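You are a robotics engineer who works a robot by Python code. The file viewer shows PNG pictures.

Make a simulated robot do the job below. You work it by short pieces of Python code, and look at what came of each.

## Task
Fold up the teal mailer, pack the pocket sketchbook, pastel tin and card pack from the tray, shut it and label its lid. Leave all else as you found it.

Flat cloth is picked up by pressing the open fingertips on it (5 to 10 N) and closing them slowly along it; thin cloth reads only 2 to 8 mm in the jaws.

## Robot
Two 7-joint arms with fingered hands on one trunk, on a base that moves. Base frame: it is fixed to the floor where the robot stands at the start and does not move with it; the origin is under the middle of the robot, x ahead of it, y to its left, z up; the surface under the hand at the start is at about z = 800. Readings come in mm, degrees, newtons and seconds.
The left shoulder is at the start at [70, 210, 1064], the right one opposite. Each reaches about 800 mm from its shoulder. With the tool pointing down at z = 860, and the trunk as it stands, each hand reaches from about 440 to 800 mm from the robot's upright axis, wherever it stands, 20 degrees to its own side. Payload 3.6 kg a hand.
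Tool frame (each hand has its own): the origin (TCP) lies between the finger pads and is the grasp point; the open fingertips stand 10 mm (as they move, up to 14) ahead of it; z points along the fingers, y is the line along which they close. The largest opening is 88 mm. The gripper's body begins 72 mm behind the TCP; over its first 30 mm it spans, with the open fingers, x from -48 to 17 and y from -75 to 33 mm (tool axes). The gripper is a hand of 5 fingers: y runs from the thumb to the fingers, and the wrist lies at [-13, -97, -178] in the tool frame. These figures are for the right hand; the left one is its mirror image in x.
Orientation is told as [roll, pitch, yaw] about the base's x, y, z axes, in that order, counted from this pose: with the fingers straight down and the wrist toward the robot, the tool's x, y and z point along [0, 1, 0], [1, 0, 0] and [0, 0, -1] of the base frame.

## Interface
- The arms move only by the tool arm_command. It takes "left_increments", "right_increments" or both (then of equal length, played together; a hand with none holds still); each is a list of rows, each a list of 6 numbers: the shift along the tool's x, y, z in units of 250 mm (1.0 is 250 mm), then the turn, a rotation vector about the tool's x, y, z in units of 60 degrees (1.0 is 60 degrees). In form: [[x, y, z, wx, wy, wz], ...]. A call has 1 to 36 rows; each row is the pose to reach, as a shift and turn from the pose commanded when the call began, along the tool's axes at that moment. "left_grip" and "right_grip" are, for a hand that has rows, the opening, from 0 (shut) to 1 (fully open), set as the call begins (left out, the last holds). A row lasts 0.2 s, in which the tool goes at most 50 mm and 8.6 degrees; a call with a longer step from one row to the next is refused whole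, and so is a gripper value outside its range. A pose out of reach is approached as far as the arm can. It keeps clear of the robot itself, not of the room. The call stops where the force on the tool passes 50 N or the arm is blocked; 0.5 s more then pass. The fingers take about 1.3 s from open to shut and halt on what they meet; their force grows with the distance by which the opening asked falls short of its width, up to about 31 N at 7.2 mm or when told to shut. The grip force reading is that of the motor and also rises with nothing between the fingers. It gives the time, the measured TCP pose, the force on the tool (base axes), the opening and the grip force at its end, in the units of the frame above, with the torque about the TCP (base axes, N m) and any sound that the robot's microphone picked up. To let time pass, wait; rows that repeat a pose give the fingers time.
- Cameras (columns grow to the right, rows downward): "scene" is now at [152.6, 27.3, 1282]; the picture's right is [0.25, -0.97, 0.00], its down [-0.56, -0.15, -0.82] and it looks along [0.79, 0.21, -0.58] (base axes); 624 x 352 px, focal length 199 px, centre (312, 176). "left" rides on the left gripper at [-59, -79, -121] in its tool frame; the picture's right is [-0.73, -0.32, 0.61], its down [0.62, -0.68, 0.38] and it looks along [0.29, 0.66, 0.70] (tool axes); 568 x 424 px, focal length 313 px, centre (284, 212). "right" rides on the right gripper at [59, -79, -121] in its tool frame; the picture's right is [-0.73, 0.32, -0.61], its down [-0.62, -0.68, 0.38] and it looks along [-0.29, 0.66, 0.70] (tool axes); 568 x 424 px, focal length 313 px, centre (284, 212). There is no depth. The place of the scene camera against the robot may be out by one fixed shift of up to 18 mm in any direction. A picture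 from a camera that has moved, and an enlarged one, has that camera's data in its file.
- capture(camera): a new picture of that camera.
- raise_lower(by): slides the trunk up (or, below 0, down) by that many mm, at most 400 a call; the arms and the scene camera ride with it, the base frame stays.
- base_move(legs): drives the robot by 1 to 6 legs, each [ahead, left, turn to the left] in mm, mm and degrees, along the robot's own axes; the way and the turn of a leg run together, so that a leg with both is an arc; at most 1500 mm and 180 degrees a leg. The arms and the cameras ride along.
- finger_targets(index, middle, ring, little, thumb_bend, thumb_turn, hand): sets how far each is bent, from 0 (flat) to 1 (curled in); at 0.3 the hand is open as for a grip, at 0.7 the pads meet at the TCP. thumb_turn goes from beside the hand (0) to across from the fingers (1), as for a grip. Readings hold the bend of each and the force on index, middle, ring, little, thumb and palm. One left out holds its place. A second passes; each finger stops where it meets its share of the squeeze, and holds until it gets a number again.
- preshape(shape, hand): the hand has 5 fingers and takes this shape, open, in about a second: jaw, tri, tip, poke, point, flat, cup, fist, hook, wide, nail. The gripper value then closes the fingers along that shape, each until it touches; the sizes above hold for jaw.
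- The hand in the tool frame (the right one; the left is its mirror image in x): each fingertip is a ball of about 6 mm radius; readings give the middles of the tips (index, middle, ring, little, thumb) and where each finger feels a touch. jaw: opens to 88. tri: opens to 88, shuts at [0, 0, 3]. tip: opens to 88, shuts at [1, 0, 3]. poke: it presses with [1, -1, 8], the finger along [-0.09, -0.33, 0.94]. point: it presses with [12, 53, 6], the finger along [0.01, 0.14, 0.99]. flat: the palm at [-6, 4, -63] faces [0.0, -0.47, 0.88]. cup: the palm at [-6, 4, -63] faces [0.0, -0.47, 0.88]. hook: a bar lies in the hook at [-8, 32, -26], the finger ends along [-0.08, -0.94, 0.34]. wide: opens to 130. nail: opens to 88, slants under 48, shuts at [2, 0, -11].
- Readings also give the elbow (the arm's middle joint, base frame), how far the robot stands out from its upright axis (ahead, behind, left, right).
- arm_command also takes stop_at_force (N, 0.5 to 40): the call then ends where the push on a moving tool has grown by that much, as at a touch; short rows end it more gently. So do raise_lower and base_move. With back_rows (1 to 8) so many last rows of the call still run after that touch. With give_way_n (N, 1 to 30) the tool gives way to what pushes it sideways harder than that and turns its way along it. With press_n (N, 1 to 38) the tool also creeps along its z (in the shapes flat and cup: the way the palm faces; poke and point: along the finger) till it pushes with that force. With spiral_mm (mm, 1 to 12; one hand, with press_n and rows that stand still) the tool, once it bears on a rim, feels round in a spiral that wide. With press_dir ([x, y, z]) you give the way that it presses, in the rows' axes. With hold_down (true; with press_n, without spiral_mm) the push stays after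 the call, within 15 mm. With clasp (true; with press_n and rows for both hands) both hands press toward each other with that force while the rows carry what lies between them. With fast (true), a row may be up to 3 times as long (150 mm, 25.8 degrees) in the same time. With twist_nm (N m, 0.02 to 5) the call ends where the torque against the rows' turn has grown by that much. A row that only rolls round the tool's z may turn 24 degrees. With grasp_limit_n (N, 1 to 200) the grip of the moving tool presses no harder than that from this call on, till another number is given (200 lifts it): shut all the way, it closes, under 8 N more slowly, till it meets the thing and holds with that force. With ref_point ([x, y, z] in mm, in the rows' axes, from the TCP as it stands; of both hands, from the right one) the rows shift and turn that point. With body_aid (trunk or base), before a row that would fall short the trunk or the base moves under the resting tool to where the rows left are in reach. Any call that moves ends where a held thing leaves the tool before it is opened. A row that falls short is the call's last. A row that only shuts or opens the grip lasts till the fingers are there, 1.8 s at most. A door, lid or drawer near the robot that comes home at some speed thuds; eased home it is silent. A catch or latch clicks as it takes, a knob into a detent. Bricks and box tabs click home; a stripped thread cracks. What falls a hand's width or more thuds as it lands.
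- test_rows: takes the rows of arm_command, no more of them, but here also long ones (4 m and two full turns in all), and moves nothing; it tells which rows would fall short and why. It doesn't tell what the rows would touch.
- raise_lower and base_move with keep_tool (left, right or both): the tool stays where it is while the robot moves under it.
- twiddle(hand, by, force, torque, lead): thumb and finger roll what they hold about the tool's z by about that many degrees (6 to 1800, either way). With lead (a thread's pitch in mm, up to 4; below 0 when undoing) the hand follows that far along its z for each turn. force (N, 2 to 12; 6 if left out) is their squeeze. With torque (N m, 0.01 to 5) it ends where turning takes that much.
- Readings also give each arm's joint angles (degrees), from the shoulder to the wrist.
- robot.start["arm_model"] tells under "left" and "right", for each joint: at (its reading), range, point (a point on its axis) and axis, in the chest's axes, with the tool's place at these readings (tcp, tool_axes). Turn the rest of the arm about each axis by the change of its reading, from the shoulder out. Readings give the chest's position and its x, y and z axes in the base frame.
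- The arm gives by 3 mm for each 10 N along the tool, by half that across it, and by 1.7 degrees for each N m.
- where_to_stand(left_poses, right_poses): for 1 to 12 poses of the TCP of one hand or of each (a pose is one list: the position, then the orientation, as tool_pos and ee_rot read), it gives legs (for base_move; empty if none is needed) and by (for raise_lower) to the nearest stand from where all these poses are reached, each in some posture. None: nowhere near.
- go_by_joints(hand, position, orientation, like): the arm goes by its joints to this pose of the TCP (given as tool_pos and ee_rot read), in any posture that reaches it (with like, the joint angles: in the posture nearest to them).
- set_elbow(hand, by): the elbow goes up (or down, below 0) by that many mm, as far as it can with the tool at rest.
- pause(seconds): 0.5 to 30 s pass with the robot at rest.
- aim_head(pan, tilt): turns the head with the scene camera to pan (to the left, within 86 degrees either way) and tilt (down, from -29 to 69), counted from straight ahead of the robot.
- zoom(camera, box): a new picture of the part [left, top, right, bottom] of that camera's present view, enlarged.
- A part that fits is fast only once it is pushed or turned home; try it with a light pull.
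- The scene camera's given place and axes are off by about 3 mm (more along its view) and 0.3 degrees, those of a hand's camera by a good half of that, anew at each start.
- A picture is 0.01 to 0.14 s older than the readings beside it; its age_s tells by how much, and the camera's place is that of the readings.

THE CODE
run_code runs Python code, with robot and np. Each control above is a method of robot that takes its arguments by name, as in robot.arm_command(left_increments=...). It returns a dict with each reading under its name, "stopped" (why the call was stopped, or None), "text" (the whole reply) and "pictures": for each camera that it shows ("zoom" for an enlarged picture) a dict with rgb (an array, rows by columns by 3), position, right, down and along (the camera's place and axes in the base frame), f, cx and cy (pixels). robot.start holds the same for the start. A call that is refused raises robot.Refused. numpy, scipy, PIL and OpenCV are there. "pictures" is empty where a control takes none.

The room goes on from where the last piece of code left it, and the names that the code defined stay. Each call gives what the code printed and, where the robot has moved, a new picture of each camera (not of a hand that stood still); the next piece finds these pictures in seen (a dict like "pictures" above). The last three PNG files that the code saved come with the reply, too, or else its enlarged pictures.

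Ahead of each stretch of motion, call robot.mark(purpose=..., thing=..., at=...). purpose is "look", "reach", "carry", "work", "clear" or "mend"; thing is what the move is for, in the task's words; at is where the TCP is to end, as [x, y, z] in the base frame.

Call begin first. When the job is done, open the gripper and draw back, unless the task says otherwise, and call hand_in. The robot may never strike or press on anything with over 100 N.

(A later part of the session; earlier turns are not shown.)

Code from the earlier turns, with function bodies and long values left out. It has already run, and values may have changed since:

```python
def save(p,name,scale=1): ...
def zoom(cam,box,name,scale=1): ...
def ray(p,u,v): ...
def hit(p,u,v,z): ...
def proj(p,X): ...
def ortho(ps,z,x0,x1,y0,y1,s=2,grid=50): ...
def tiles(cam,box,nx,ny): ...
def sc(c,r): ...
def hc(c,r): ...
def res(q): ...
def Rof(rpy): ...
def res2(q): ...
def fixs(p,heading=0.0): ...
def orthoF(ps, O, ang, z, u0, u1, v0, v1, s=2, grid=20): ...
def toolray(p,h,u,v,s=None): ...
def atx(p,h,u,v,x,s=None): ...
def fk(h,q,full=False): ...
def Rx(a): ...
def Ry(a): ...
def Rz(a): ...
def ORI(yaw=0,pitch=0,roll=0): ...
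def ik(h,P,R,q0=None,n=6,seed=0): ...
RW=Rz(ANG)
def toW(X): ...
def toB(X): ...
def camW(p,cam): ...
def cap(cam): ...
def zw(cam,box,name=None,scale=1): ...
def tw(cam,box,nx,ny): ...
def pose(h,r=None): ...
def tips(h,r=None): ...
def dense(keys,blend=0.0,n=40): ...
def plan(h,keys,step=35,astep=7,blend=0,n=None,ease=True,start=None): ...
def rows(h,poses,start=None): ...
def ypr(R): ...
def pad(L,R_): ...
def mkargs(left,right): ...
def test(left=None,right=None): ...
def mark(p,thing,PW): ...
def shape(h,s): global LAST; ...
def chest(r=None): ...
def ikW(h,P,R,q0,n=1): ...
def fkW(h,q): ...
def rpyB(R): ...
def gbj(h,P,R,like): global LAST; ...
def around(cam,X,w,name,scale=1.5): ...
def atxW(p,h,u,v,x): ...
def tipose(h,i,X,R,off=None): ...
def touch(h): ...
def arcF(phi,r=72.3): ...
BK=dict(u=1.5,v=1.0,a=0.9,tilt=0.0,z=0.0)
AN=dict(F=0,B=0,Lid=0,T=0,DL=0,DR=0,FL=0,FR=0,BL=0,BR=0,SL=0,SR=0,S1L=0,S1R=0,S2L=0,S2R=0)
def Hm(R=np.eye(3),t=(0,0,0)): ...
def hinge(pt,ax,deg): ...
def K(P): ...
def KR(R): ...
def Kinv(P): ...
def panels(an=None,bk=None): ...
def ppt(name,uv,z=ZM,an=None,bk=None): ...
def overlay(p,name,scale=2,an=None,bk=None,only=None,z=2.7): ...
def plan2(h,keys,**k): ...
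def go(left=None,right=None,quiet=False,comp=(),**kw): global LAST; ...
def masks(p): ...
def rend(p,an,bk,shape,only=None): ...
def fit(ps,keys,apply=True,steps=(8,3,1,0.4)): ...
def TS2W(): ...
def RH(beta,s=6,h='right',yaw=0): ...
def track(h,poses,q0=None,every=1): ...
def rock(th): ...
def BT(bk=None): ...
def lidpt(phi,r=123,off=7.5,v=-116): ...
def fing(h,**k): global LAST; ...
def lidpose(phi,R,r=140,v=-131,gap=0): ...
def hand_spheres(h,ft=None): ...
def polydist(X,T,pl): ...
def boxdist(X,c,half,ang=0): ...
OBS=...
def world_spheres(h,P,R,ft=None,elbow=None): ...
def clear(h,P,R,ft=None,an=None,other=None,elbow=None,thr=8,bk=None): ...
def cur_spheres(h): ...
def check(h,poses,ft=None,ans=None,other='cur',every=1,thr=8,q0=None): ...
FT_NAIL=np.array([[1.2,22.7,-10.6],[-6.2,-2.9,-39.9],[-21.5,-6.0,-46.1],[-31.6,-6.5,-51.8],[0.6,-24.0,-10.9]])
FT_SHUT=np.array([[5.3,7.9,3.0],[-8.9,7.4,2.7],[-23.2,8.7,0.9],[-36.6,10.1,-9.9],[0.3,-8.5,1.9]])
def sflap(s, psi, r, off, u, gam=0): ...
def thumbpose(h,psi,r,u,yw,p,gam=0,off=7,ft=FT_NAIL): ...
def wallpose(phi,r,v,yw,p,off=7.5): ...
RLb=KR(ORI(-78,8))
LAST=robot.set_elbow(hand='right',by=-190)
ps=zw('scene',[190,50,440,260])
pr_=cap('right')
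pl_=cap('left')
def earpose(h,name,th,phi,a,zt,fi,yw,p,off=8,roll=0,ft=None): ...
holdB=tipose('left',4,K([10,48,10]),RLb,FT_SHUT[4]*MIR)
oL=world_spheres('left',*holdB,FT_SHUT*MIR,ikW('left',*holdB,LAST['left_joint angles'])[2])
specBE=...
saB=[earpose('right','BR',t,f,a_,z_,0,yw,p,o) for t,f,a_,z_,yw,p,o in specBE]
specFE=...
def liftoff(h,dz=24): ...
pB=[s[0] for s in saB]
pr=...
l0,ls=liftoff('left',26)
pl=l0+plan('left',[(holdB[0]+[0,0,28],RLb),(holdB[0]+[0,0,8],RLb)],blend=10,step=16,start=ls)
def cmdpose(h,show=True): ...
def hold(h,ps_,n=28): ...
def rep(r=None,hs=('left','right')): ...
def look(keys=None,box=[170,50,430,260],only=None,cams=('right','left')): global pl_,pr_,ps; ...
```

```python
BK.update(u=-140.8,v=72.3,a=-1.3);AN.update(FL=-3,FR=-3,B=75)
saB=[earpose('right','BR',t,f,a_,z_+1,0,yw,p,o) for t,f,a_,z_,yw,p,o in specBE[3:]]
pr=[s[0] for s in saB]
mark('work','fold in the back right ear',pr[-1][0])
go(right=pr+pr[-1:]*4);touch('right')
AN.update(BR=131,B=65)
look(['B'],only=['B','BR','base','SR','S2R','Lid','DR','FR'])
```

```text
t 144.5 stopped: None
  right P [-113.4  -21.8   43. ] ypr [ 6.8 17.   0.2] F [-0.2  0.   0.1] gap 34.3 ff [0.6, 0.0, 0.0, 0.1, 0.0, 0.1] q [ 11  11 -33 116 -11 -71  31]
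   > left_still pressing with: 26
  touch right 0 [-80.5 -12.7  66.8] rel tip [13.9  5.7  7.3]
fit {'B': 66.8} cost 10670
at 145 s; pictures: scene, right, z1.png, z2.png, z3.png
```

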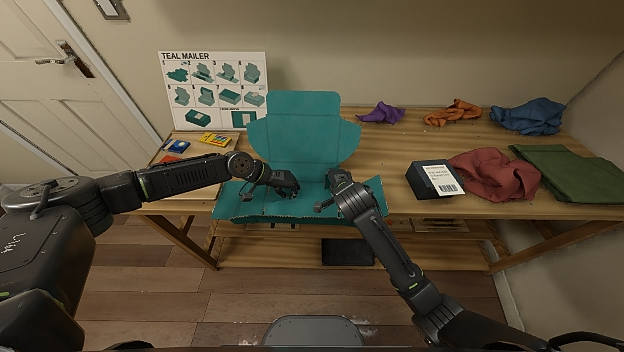

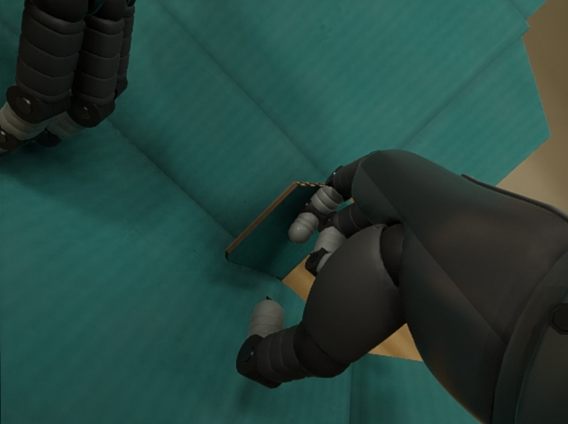

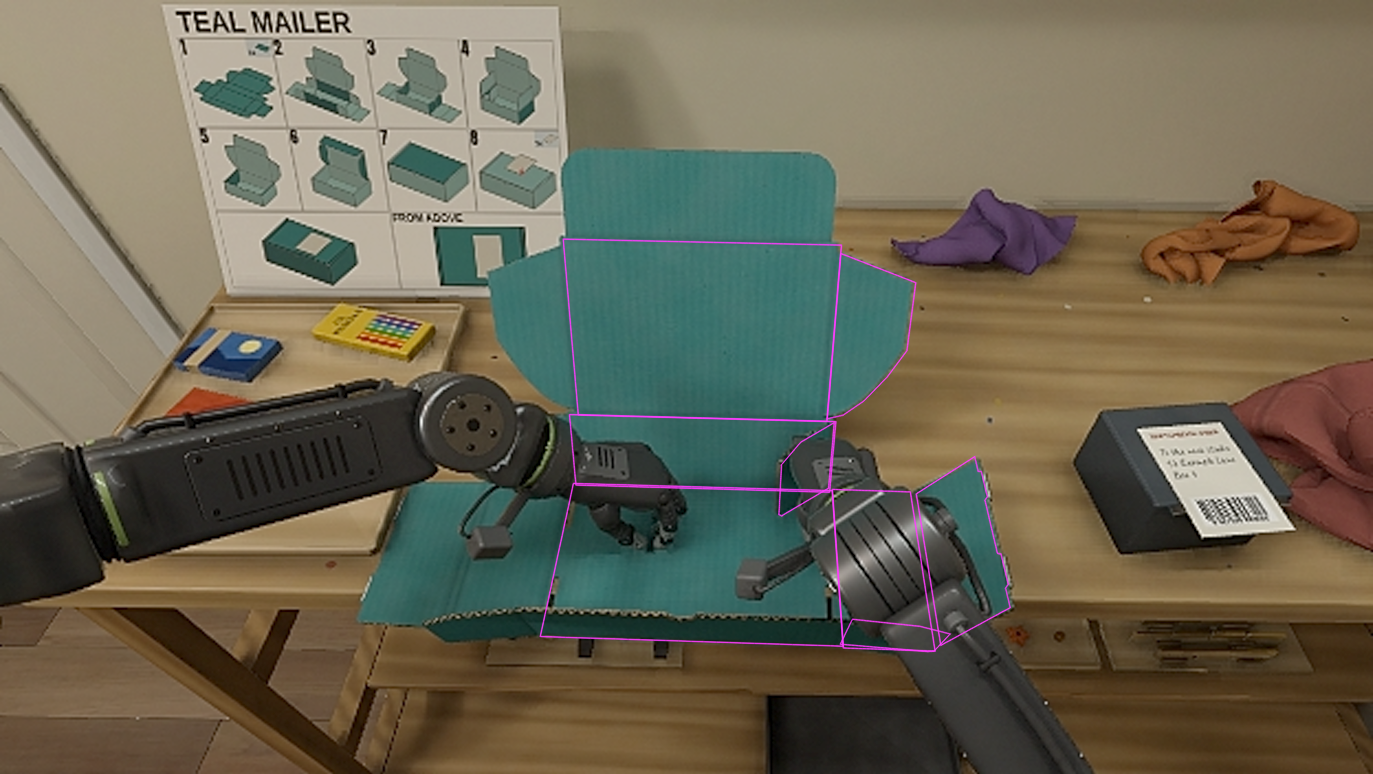

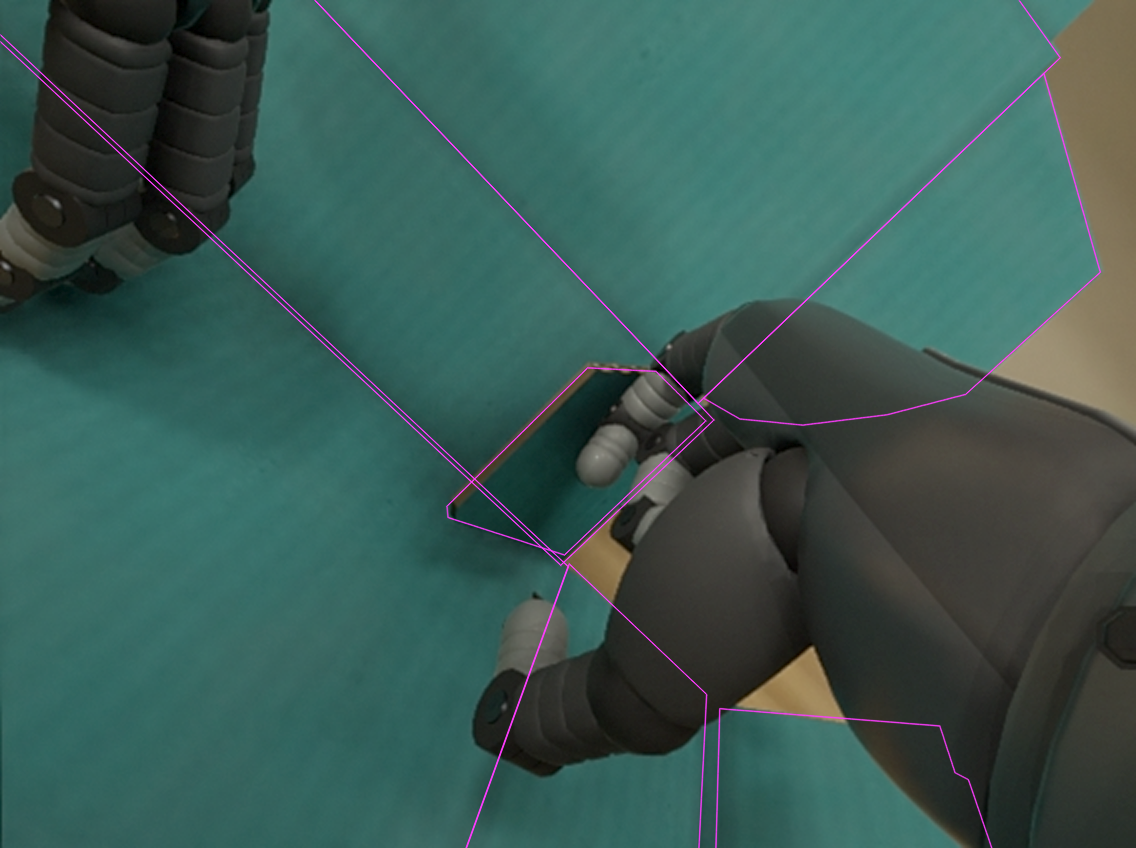

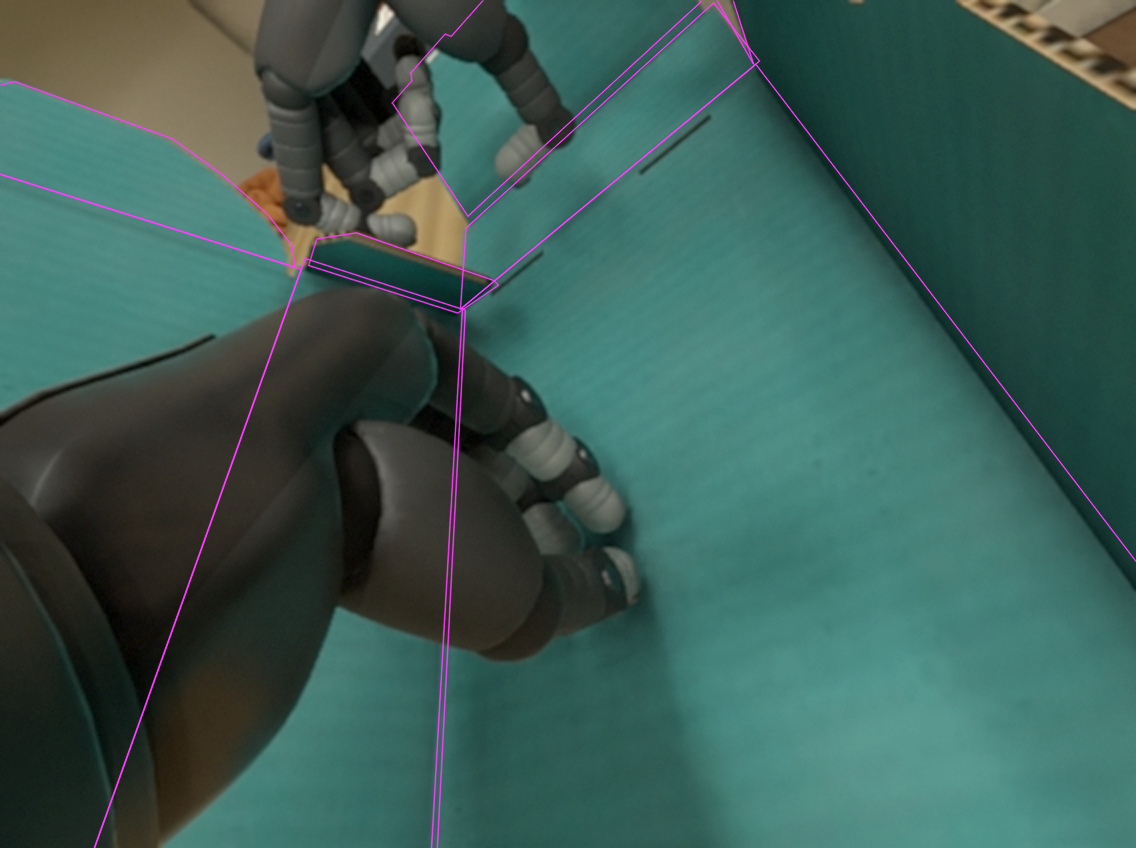

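```python
AN.update(BR=66,B=75)
specFE[0]=(-3,79,55,98,38,15,17);specFE[1]=(-3,79,55,53,40,15,15)
saF=[earpose('right','FR',t,f,a_,z_,4,yw,p,o) for t,f,a_,z_,yw,p,o in specFE];pF=[s[0] for s in saF]
P,R=pose('right')
pr=plan('right',[(P+[-18,-16,14],R),(P+[-40,-28,56],KR(ORI(20,16))),pF[0],pF[1]],blend=16,step=24)
check('right',pr,None,[dict(AN,BR=115)]+[dict(AN,BR=100)]+[AN]*30);test(right=pr)
mark('reach','front right ear of the teal mailer',pr[-1][0])
go(right=pr)
look(['u','v','a','B','BR'],only=['B','BR','base','SR','S2R','Lid','DR','FR','F'])
```

```text
0 [-122.  -29.   49.] q [  6   6 -27 118 -12 -71  23]  ['BR-f0 -5', 'BR-tip0 -5']
1 [-135.  -39.   65.] q [  6   8 -26 124  -8 -74  20]  ['BR-tip0 1']
2 [-146.  -45.   84.] q [ 17  28 -39 128   4 -76  37]  []
3 [-161.  -53.   98.] q [ 45  49 -68 132  14 -69  62]  []
4 [-183.  -61.   97.] q [ 57  56 -84 136  15 -62  69]  []
5 [-204.  -69.   96.] q [ 51  60 -79 139  16 -58  62]  []
6 [-225.  -78.   95.] q [ 44  64 -73 142  17 -54  56]  []
7 [-238.  -84.   81.] q [ 34  66 -66 142  18 -49  49]  []
8 [-234.  -84.   59.] q [ 28  64 -62 138  18 -45  45]  ['FR-tip4 8']
9 [-231.  -84.   49.] q [ 26  63 -61 136  17 -44  44]  ['FR-tip4 7']
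TEST every row is in reach
right fingertips at the last pose, as now bent (base frame): [[398.0, 174.0, 863.0], [372.0, 153.0, 884.0], [373.0, 139.0, 890.0], [375.0, 129.0, 896.0], [357.0, 155.0, 852.0]]
t 147.9 stopped: None
  right P [-232.2  -82.6   46.1] ypr [38.6 14.9  0. ] F [-0.   0.1 -0.3] gap 35.5 ff [0.0, 0.0, 0.1, 0.0, 0.1, 0.1] q [ -7  40 -21 137  30 -57   7]
   > left_still pressing with: 26
fit {'u': -140.7, 'v': 72.6, 'a': -1.8, 'B': 66.8, 'BR': 75.9} cost 15209
at 148 s; pictures: scene, right, z1.png, z2.png, z3.png
```

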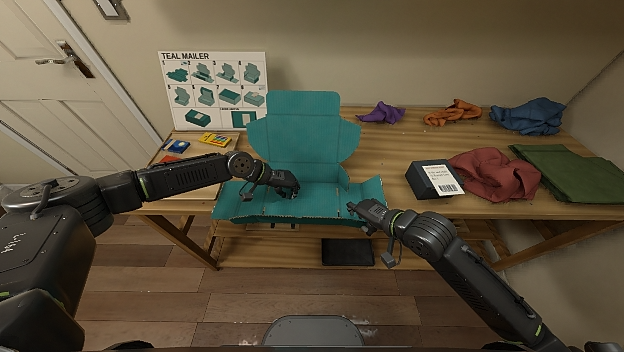

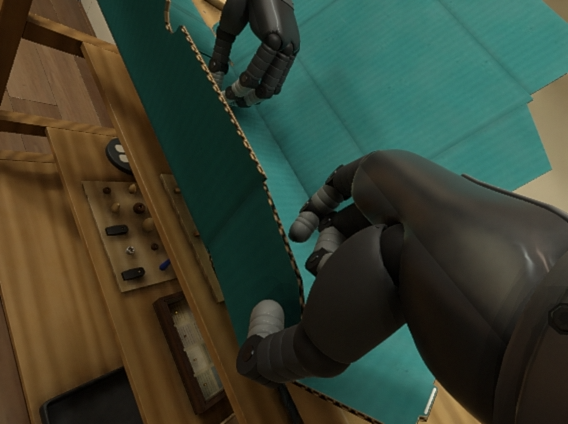

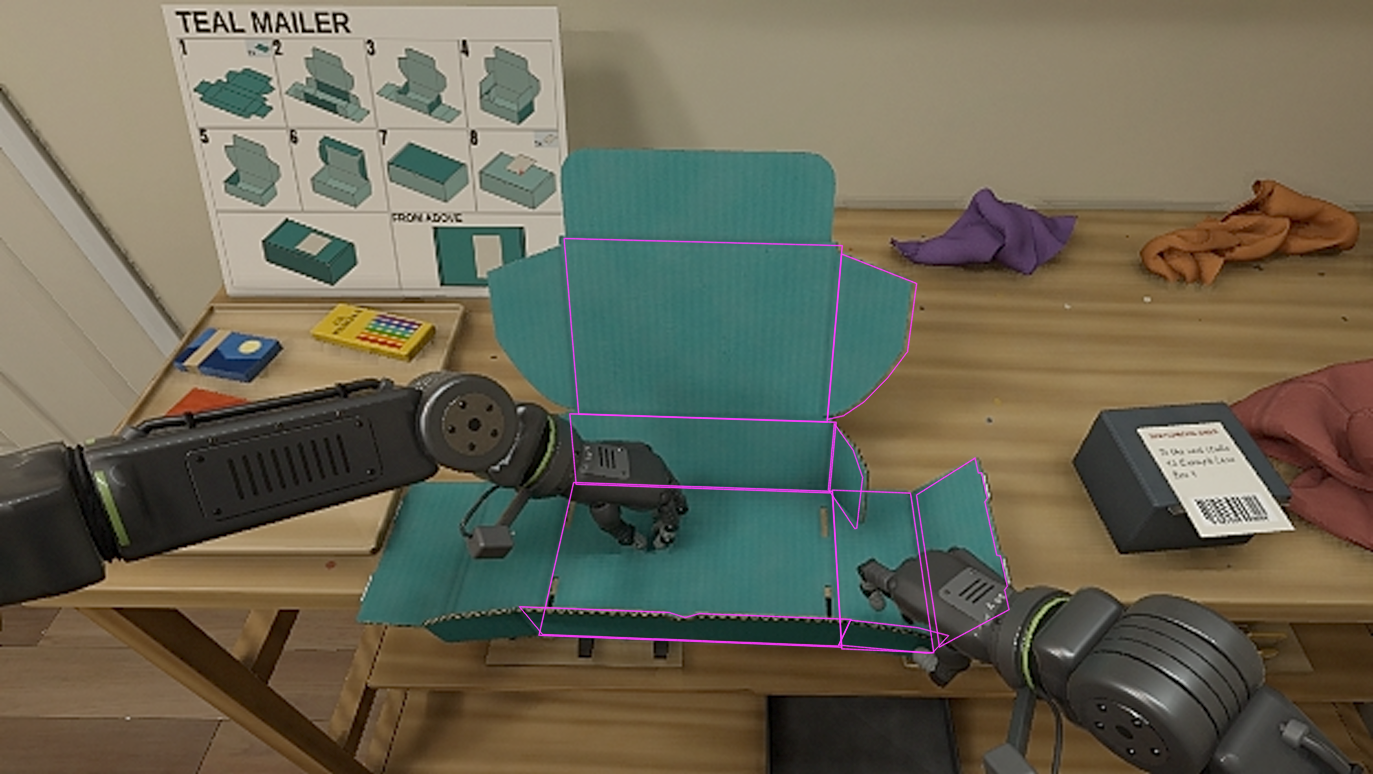

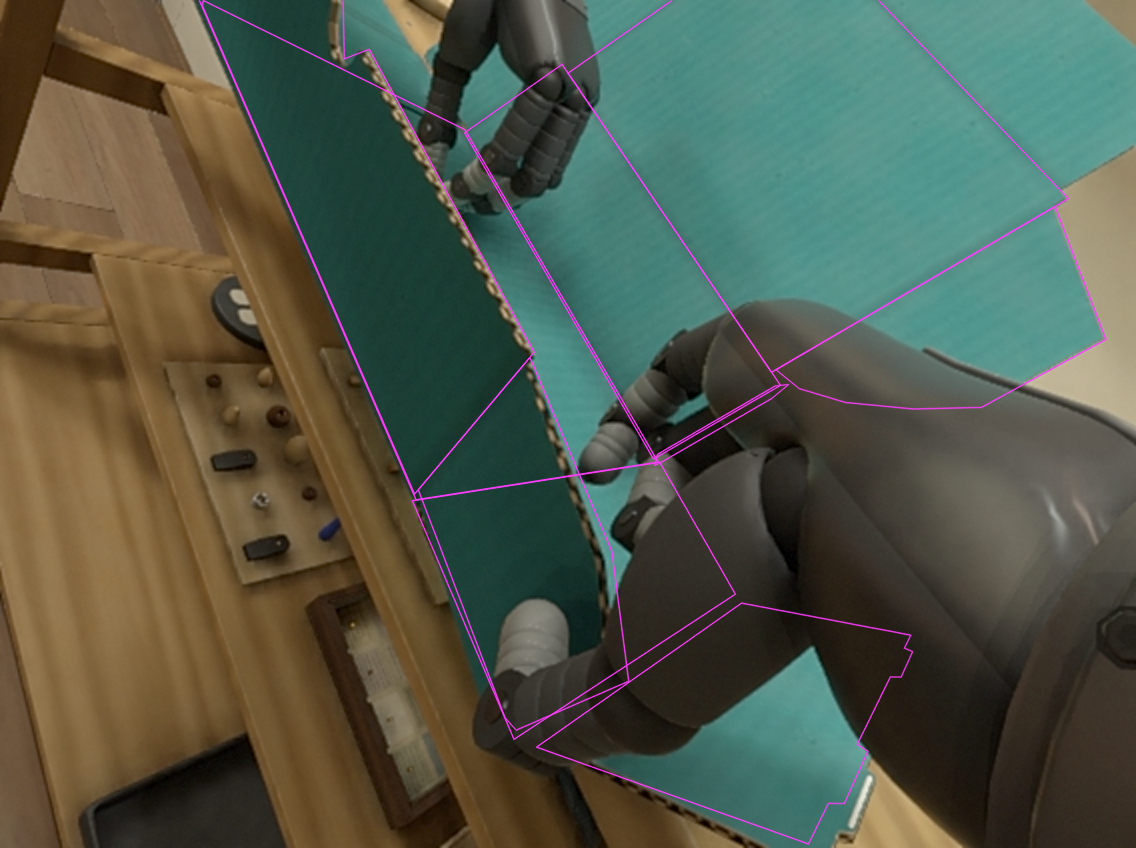

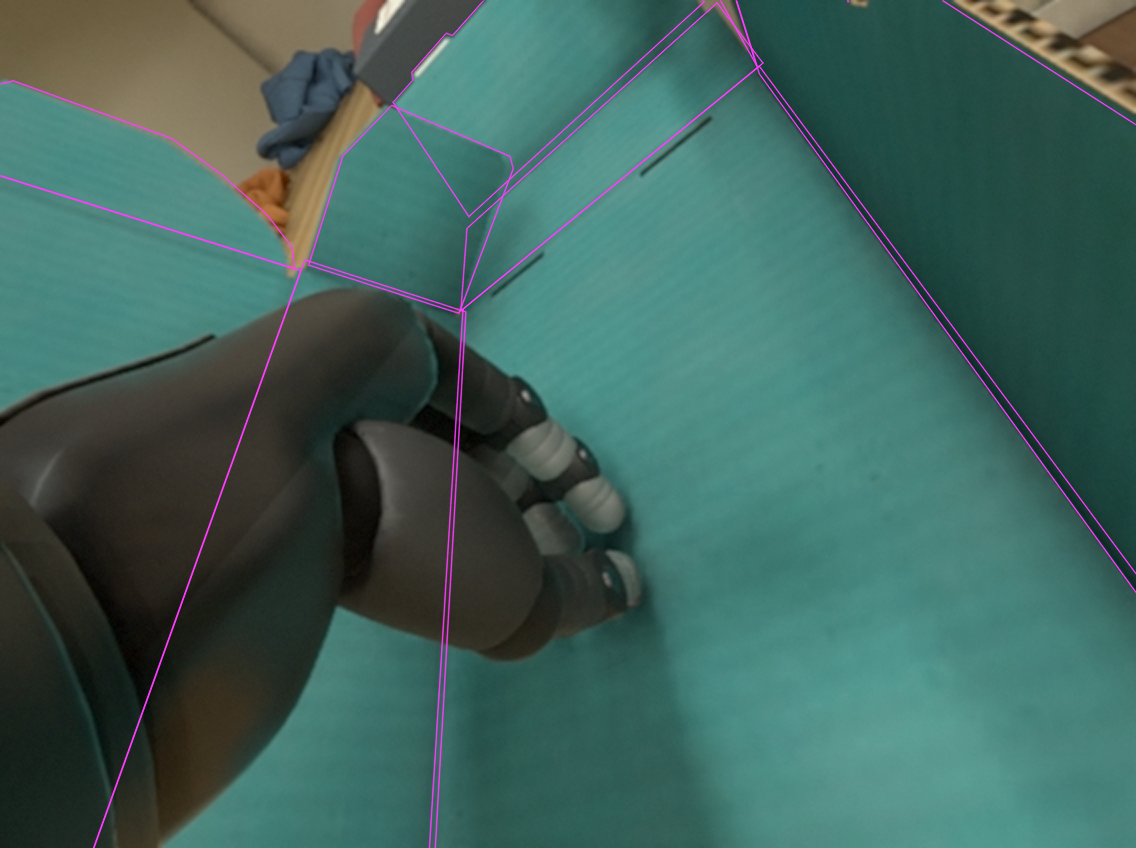

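```python
AN.update(BR=73);BK.update(a=-1.5)
specFE2=[(0,87,56,52,40,15,8.5),(14,92,56,52,42,15,8),(30,91,56,51,46,14,8),(48,89,56,51,52,13,8),(66,86,56,51,58,12,8),(84,84,56,51,65,11,8),(101,80,56,52,72,10,8),(116,76,56,53,78,10,8),(128,73,56,54,82,10,8)]
saF=[earpose('right','FR',t,f,a_,z_,4,yw,p,o) for t,f,a_,z_,yw,p,o in specFE2];pr=[s[0] for s in saF]
check('right',pr,None,[s[1] for s in saF]);test(right=pr)
mark('work','fold in the front right ear',pr[-1][0])
go(right=pr+pr[-1:]*4);touch('right')
AN.update(FR=128,F=73)
look(None,only=['B','BR','base','SR','S2R','Lid','DR','FR','F'])
```

```text
0 [-215.  -85.   48.] q [  7  52 -37 134  28 -50  22]  ['FR-tip4 1']
1 [-197.  -85.   48.] q [ 20  57 -49 130  30 -44  27]  ['FR-tip4 0']
2 [-183.  -81.   46.] q [ 32  58 -60 126  36 -40  25]  ['FR-tip4 0']
3 [-172.  -70.   46.] q [ 39  56 -65 121  47 -38  15]  ['FR-tip4 0']
4 [-164.  -55.   45.] q [ 44  53 -68 117  57 -39   4]  ['FR-tip4 0']
5 [-161.  -38.   45.] q [ 48  50 -71 113  66 -40  -7]  ['FR-tip4 -0']
6 [-165.  -20.   45.] q [ 52  47 -74 110  73 -41 -15]  ['FR-tip4 -0']
7 [-173.   -4.   46.] q [ 54  45 -75 109  79 -42 -22]  ['FR-tip4 -0', 'FR-tip1 8']
8 [-182.    7.   47.] q [ 55  43 -77 108  81 -43 -26]  ['FR-tip4 -0']
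TEST every row is in reach
right fingertips at the last pose, as now bent (base frame): [[460.0, 259.0, 863.0], [455.0, 227.0, 887.0], [465.0, 218.0, 893.0], [474.0, 212.0, 899.0], [441.0, 216.0, 855.0]]
t 151.7 stopped: None
  right P [-181.1    5.1   48.4] ypr [80.6  9.8 -0.1] F [2.4 1.1 2.5] gap 35.5 ff [0.0, 2.7, 0.0, 0.0, 1.2, 0.1] q [ 29  32 -42 109  69 -67 -33]
   > left_still pressing with: 26
  touch right 1 [-174.4    0.3   69.5] rel tip [  0.4   6.3 -18. ]
  touch right 4 [-190.1  -14.8   51. ] rel tip [-4.3  5.  -5.5]
at 152 s; pictures: scene, right, z1.png, z2.png, z3.png
```

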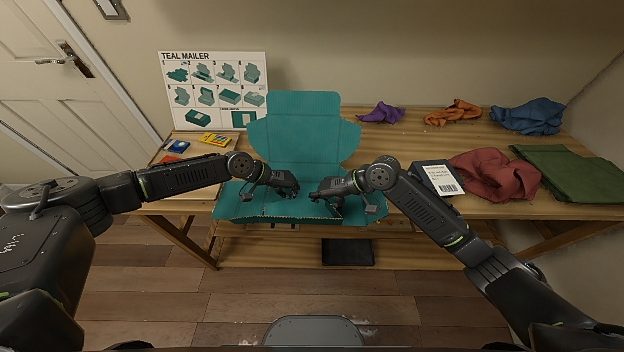

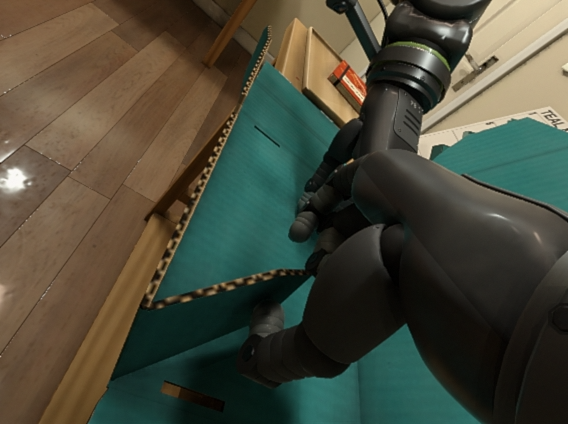

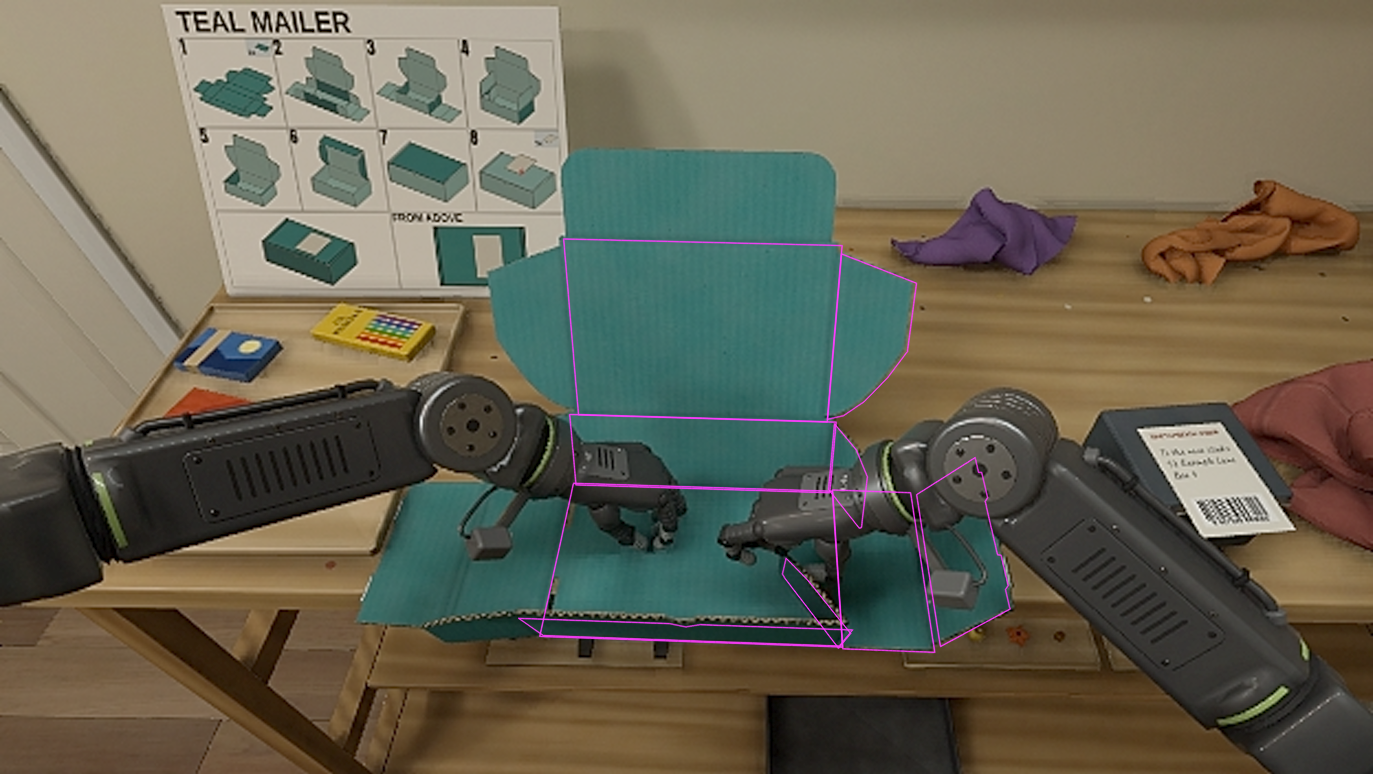

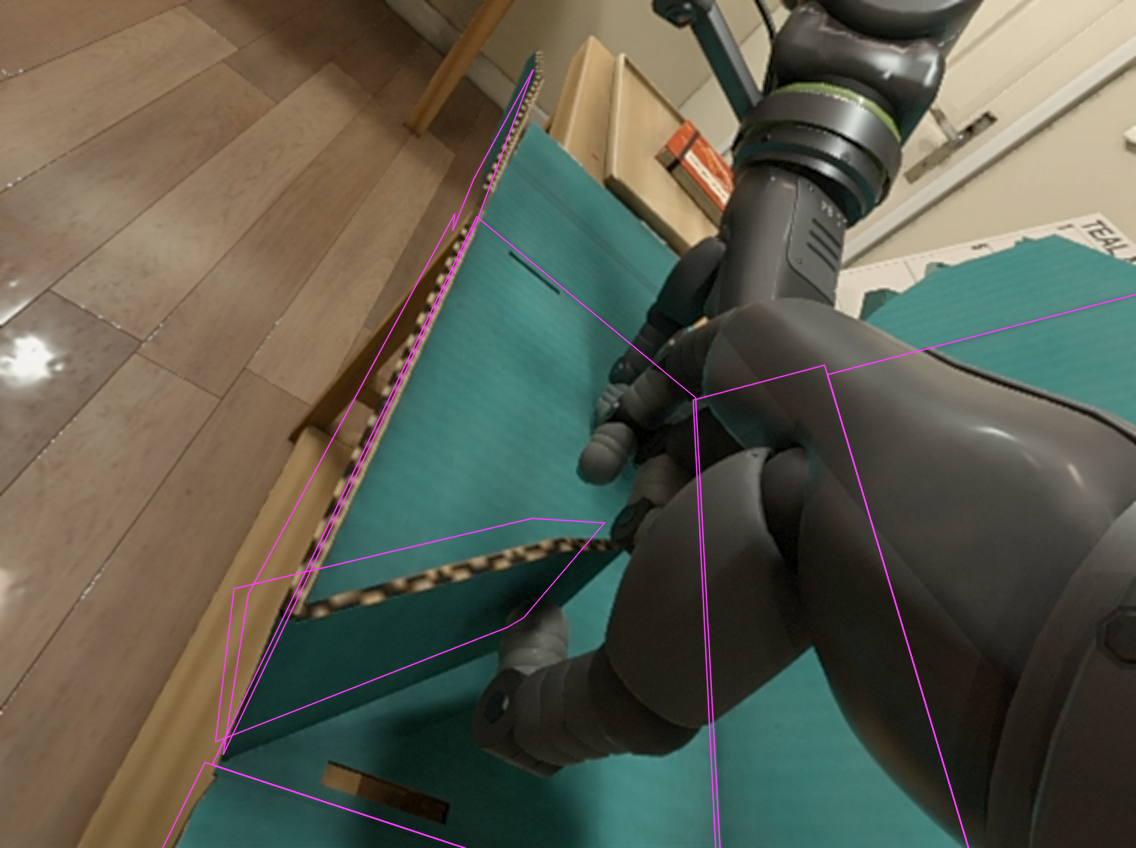

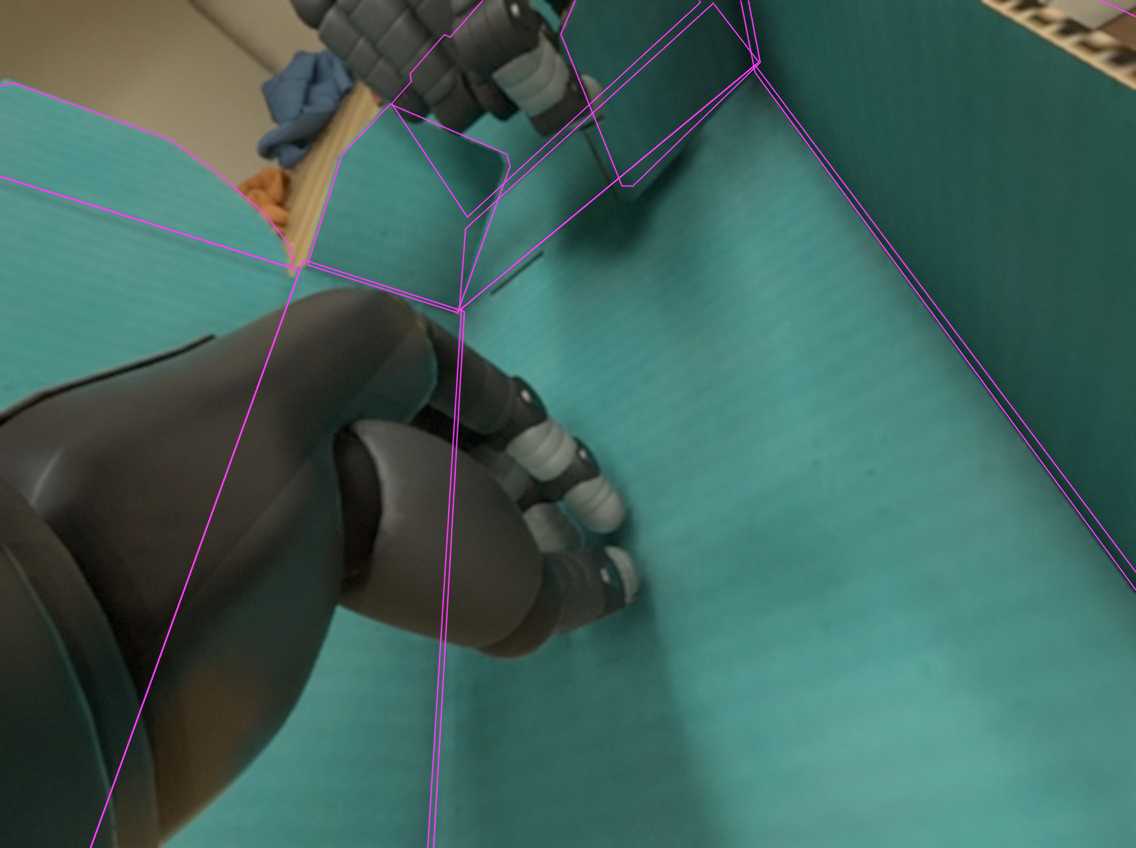

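```python
import inspect
rep()
print(AN, BK)
```

```text
t 151.7 stopped: None
  left P [-128.7  113.4   13.6] ypr [-78.9   7.9   0.5] F [-0.8  3.5 25.8] gap 5.6 ff [0.0, 0.1, 0.1, 0.1, 26.7, 0.0] q [ 67  44 -92  94 103 -36 -46]
  right P [-181.1    5.1   48.4] ypr [80.6  9.8 -0.1] F [2.4 1.1 2.5] gap 35.5 ff [0.0, 2.7, 0.0, 0.0, 1.2, 0.1] q [ 29  32 -42 109  69 -67 -33]
   > left_still pressing with: 26
{'F': 73, 'B': 66.80784756711836, 'Lid': 0, 'T': 0, 'DL': 0, 'DR': 0, 'FL': -3, 'FR': 128, 'BL': 0, 'BR': 73, 'SL': 0, 'SR': -0.4, 'S1L': 0, 'S1R': 28.598010636555298, 'S2L': 0, 'S2R': 28.598010636555298} {'u': -140.70184961035704, 'v': 72.58879989287665, 'a': -1.5, 'tilt': 0, 'z': 0.0}
at 152 s; pictures: none, as the robot has not moved
```

```python
look()
print(OBS); print(FT_NAIL, FT_SHUT)
print(specBE); print(specFE); print(specFE2)
```

```text
{'disp': ([-71, -354, 36], [56, 60, 36], 6), 'label': ([-98, -359, 72], [58, 38, 0.5], 6), 'table': ([120, 0, -20], [300, 1200, 20], 0), 'tray': ([30, 505, 7], [172, 152, 7], 0), 'card': ([270, 440, 150], [50, 215, 150], 0), 'cloth': ([-50, -560, 35], [120, 130, 35], 0)}
[[  1.2  22.7 -10.6]
 [ -6.2  -2.9 -39.9]
 [-21.5  -6.  -46.1]
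 [-31.6  -6.5 -51.8]
 [  0.6 -24.  -10.9]] [[  5.3   7.9   3. ]
 [ -8.9   7.4   2.7]
 [-23.2   8.7   0.9]
 [-36.6  10.1  -9.9]
 [  0.3  -8.5   1.9]]
[(0, 76, 92, 92, 20, 22, 12), (0, 76, 78, 68, 20, 22, 13), (0, 76, 58, 52, 20, 22, 12), (3, 86, 55, 51, 20, 22, 8), (14, 92, 54, 51, 20, 21, 7), (30, 91, 54, 50, 19, 20, 7), (48, 89, 54, 50, 17, 19, 7), (66, 85, 55, 50, 14, 18, 7.5), (84, 78, 57, 51, 11, 17, 8), (102, 72, 58, 54, 9, 17, 9), (118, 68, 59, 57, 8, 17, 10), (131, 65, 59, 58, 8, 17, 11)]
[(-3, 79, 55, 98, 38, 15, 17), (-3, 79, 55, 53, 40, 15, 15), (0, 87, 55, 53, 40, 15, 8.5), (14, 92, 55, 53, 42, 15, 8), (30, 91, 55, 52, 46, 14, 8), (48, 89, 55, 52, 52, 13, 8), (66, 86, 55, 52, 58, 12, 8), (84, 80, 55, 53, 65, 11, 8), (102, 75, 55, 55, 72, 10, 8), (118, 71, 55, 57, 78, 10, 8), (132, 68, 55, 58, 82, 10, 8)]
[(0, 87, 56, 52, 40, 15, 8.5), (14, 92, 56, 52, 42, 15, 8), (30, 91, 56, 51, 46, 14, 8), (48, 89, 56, 51, 52, 13, 8), (66, 86, 56, 51, 58, 12, 8), (84, 84, 56, 51, 65, 11, 8), (101, 80, 56, 52, 72, 10, 8), (116, 76, 56, 53, 78, 10, 8), (128, 73, 56, 54, 82, 10, 8)]
at 152 s; pictures: z1.png, z2.png, z3.png
```

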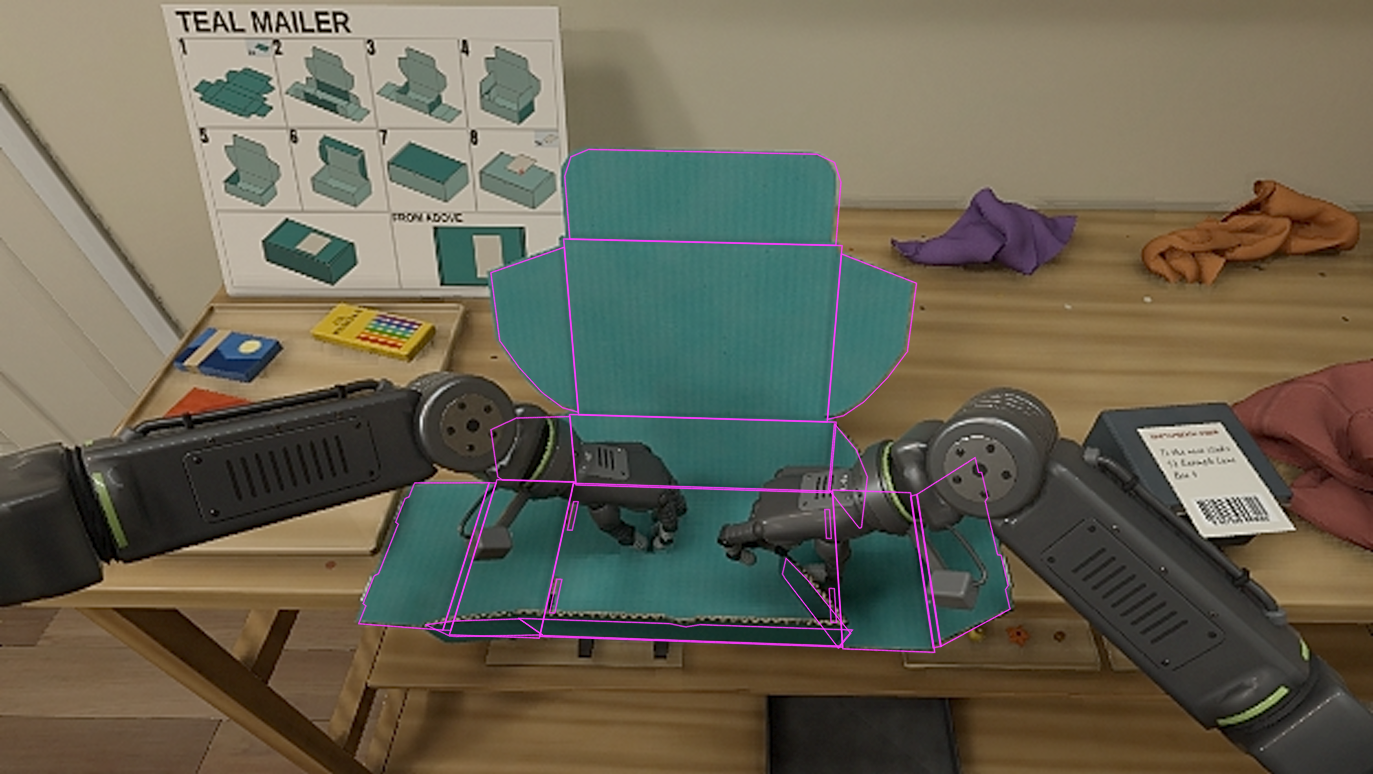

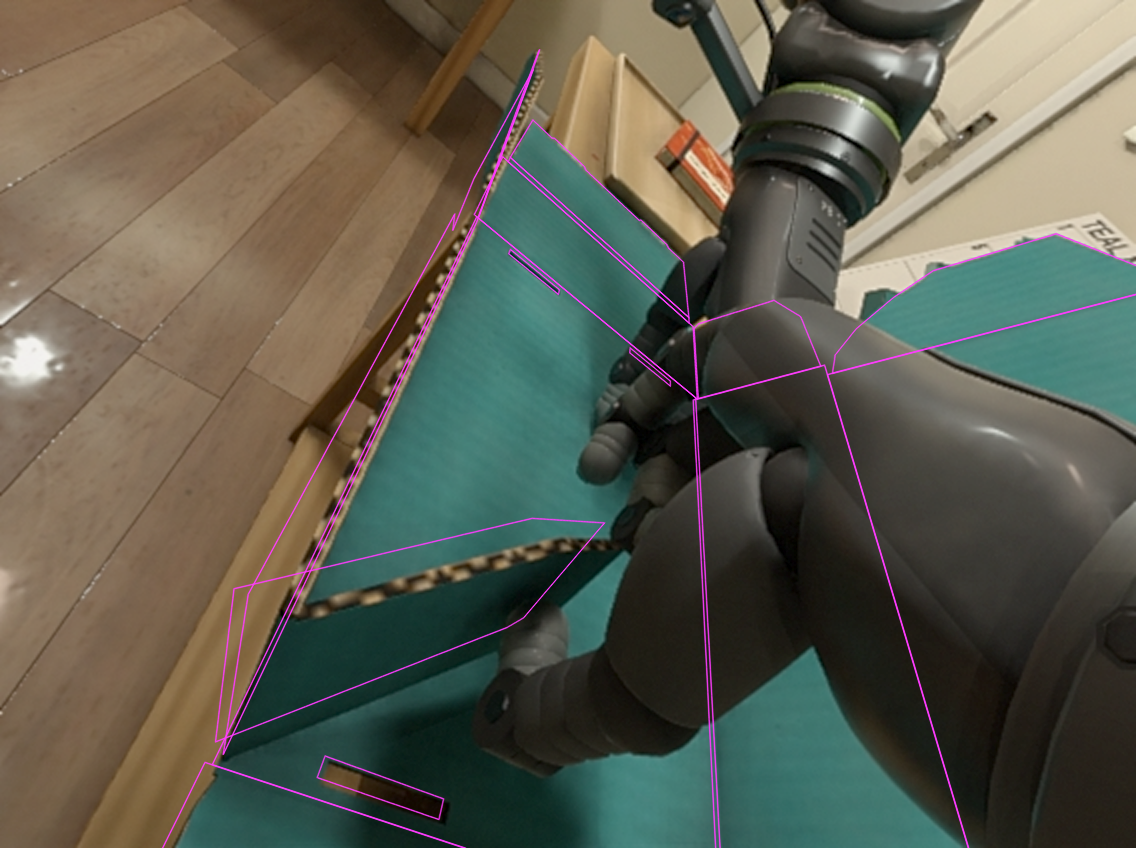

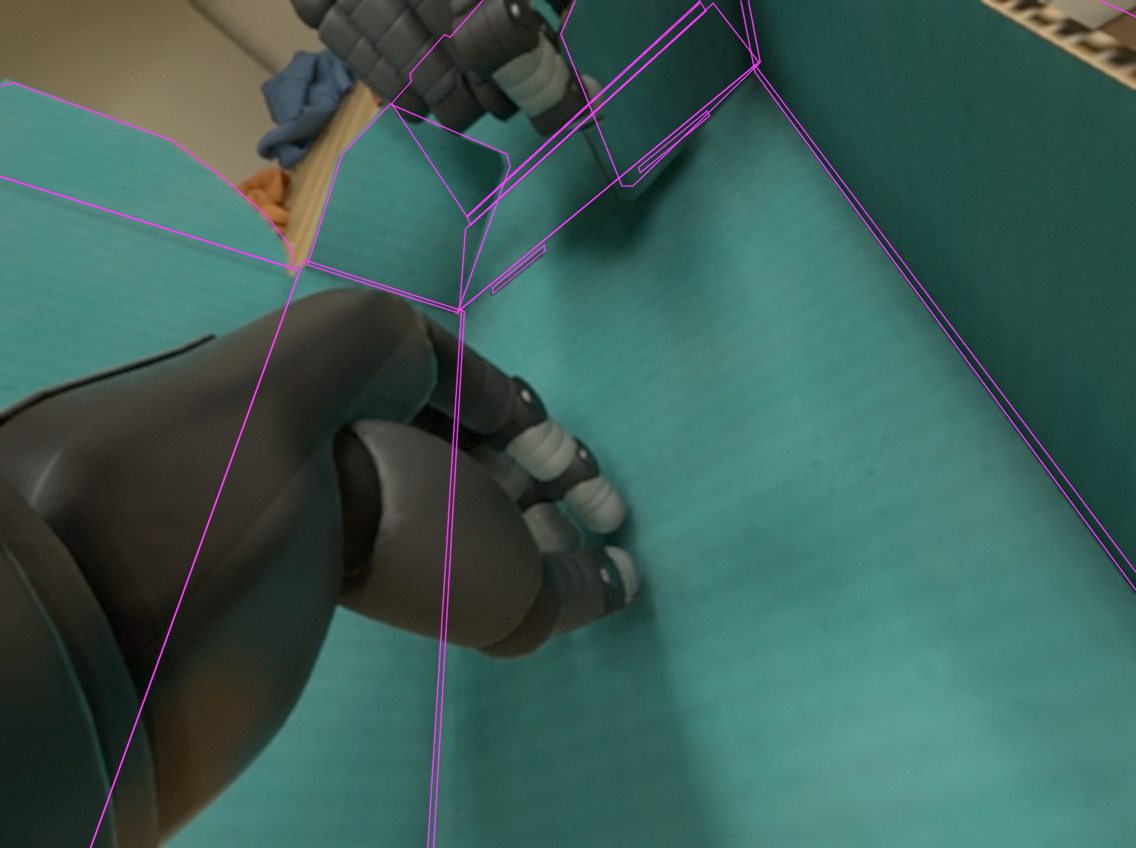

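```python
am=robot.start['arm_model']['right']
print([j['range'] for j in am['joints']] if isinstance(am,dict) and 'joints' in am else am)
def side_an(h,gam,psi):
    n='R' if h=='right' else 'L';an=dict(AN);an.update({'S'+n:gam,'S1'+n:psi/2,'S2'+n:psi/2});return an,n
def pinchpose(h,gam,psi,r,u,yw,p,ctr=(1,0,-11)):
    s=-1 if h=='right' else 1
    an,n=side_an(h,gam,psi);X=ppt('S2'+n,(u,s*(202.5+r)),1.35,an);R=KR(ORI(-s*yw,p))
    return (X-R@np.array(ctr,float),R),an
AN.update(F=78,FR=73)
P0,Ra=pose('right');print(Kinv(P0))
pre,_=pinchpose('right',0,57,100,0,82,27);pin,_=pinchpose('right',0,57,59,0,82,27)
keys=[(K([-36,-80,84]),KR(ORI(81,12))),(K([-25,-150,98]),KR(ORI(81,18))),(pre[0]+[0,8,6],pre[1]),pin]
pathA=plan('right',keys,blend=25)
print(len(pathA));q=check('right',pathA,FT_NAIL)
spec=[(0,57,27),(10,55,23),(25,52,17),(40,48,11),(55,44,5),(70,40,0),(85,34,-4)]
pa=[pinchpose('right',g,ps__,59,0,82,p) for g,ps__,p in spec]
FTN0=FT_NAIL.copy();FTN0[0]=[1.5,7,-11];FTN0[4]=[1,-7,-11]
q=check('right',[x[0] for x in pa],FTN0,[x[1] for x in pa],q0=q)
```

```text
{'at': [101.01, 33.58, -90.32, 103.23, -114.73, 80.93, -108.3], 'range': [[-66.0, 170.0], [-23.0, 147.0], [-147.0, 147.0], [2.0, 144.0], [-164.0, 164.0], [-81.0, 81.0], [-172.0, 172.0]], 'point': [[67.4, -143.5, 0.2], [67.4, -211.4, 0.1], [142.6, -262.3, 14.9], [334.0, -356.9, 52.3], [392.7, -279.7, 63.4], [460.5, -94.0, 75.9], [493.7, -94.0, 32.1]], 'axis': [[0.0, -1.0, -0.001], [0.1934, 0.001, -0.9811], [0.8173, -0.5533, 0.1605], [-0.1904, 0.0036, 0.9817], [0.3424, 0.9375, 0.063], [-0.756, 0.3147, -0.574], [0.6049, 0.0008, -0.7963]], 'slides': [False, False, False, False, False, False, False], 'tcp': [558.0, -81.2, -101.5], 'tool_axes': [[0.0001, 1.0, 0.0011], [1.0, -0.0001, 0.0039], [0.0039, 0.0011, -1.0]]}
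[-38.60586746 -68.50423922  48.4       ]
8
0 [-180.   -1.   66.] q [ 49  44 -66 110  81 -49 -27]  ['FR-th 8']
1 [-176.  -25.   87.] q [ 56  50 -72 112  91 -43 -31]  []
2 [-172.  -57.   94.] q [ 50  55 -65 111  99 -44 -41]  []
3 [-166.  -90.   96.] q [ 43  58 -57 108 107 -47 -52]  []
4 [-158. -122.   91.] q [ 37  59 -48 103 115 -51 -63]  []
5 [-150. -154.   86.] q [ 32  59 -43  97 122 -56 -73]  []
6 [-145. -161.   58.] q [ 30  56 -41  91 123 -58 -79]  []
7 [-145. -156.   44.] q [ 29  54 -42  90 122 -58 -81]  []
0 [-145. -156.   44.] q [ 29  54 -42  90 122 -58 -81]  ['S2R-tip4 -1', 'S2R-tip0 -0']
1 [-145. -148.   61.] q [ 34  57 -47  95 119 -55 -73]  ['S2R-tip4 -1', 'S2R-tip0 -0']
2 [-145. -131.   84.] q [ 47  59 -59 100 114 -52 -62]  ['S2R-tip4 -1', 'S2R-tip0 -0']
3 [-144. -109.  103.] q [ 60  58 -71 104 108 -51 -49]  ['S2R-tip4 -1', 'S2R-tip0 -0', 'S2R-f2 7']
4 [-144.  -83.  115.] q [ 71  54 -81 106 102 -51 -38]  ['S2R-tip4 -1', 'S2R-tip0 -0', 'S2R-f2 6']
5 [-143.  -55.  121.] q [ 79  48 -88 105  98 -52 -29]  ['S2R-tip4 -2', 'S2R-tip0 -1', 'S2R-f2 5']
6 [-142.  -27.  122.] q [ 84  42 -93 104  95 -53 -22]  ['S2R-tip4 -2', 'S2R-tip0 -1', 'S2R-f2 5']
at 152 s; pictures: none, as the robot has not moved
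```

```python
pathA=plan('right',keys,blend=25,step=28)
test(right=pathA)
mark('reach','mailer right side flap',pin[0])
go(right=pathA)
look(['F','B','FR','BR','S1R'])
```

```text
TEST every row is in reach
right fingertips at the last pose, as now bent (base frame): [[452.0, 89.0, 864.0], [444.0, 51.0, 878.0], [454.0, 41.0, 882.0], [462.0, 34.0, 887.0], [434.0, 50.0, 844.0]]
t 154.3 stopped: None
  right P [-147.  -155.2   42.7] ypr [80.4 27.1  0.2] F [ 0.9 -0.1  0.4] gap 35.2 ff [0.1, 0.1, 0.0, 0.0, 0.1, 0.0] q [ 18  44 -22  91 108 -69 -75]
   > left_still pressing with: 26
fit {'F': 73.1, 'B': 66.5, 'FR': 46.8, 'BR': 72.5, 'S1R': 29.0} cost 14062
at 154 s; pictures: scene, right, z1.png, z2.png, z3.png
```

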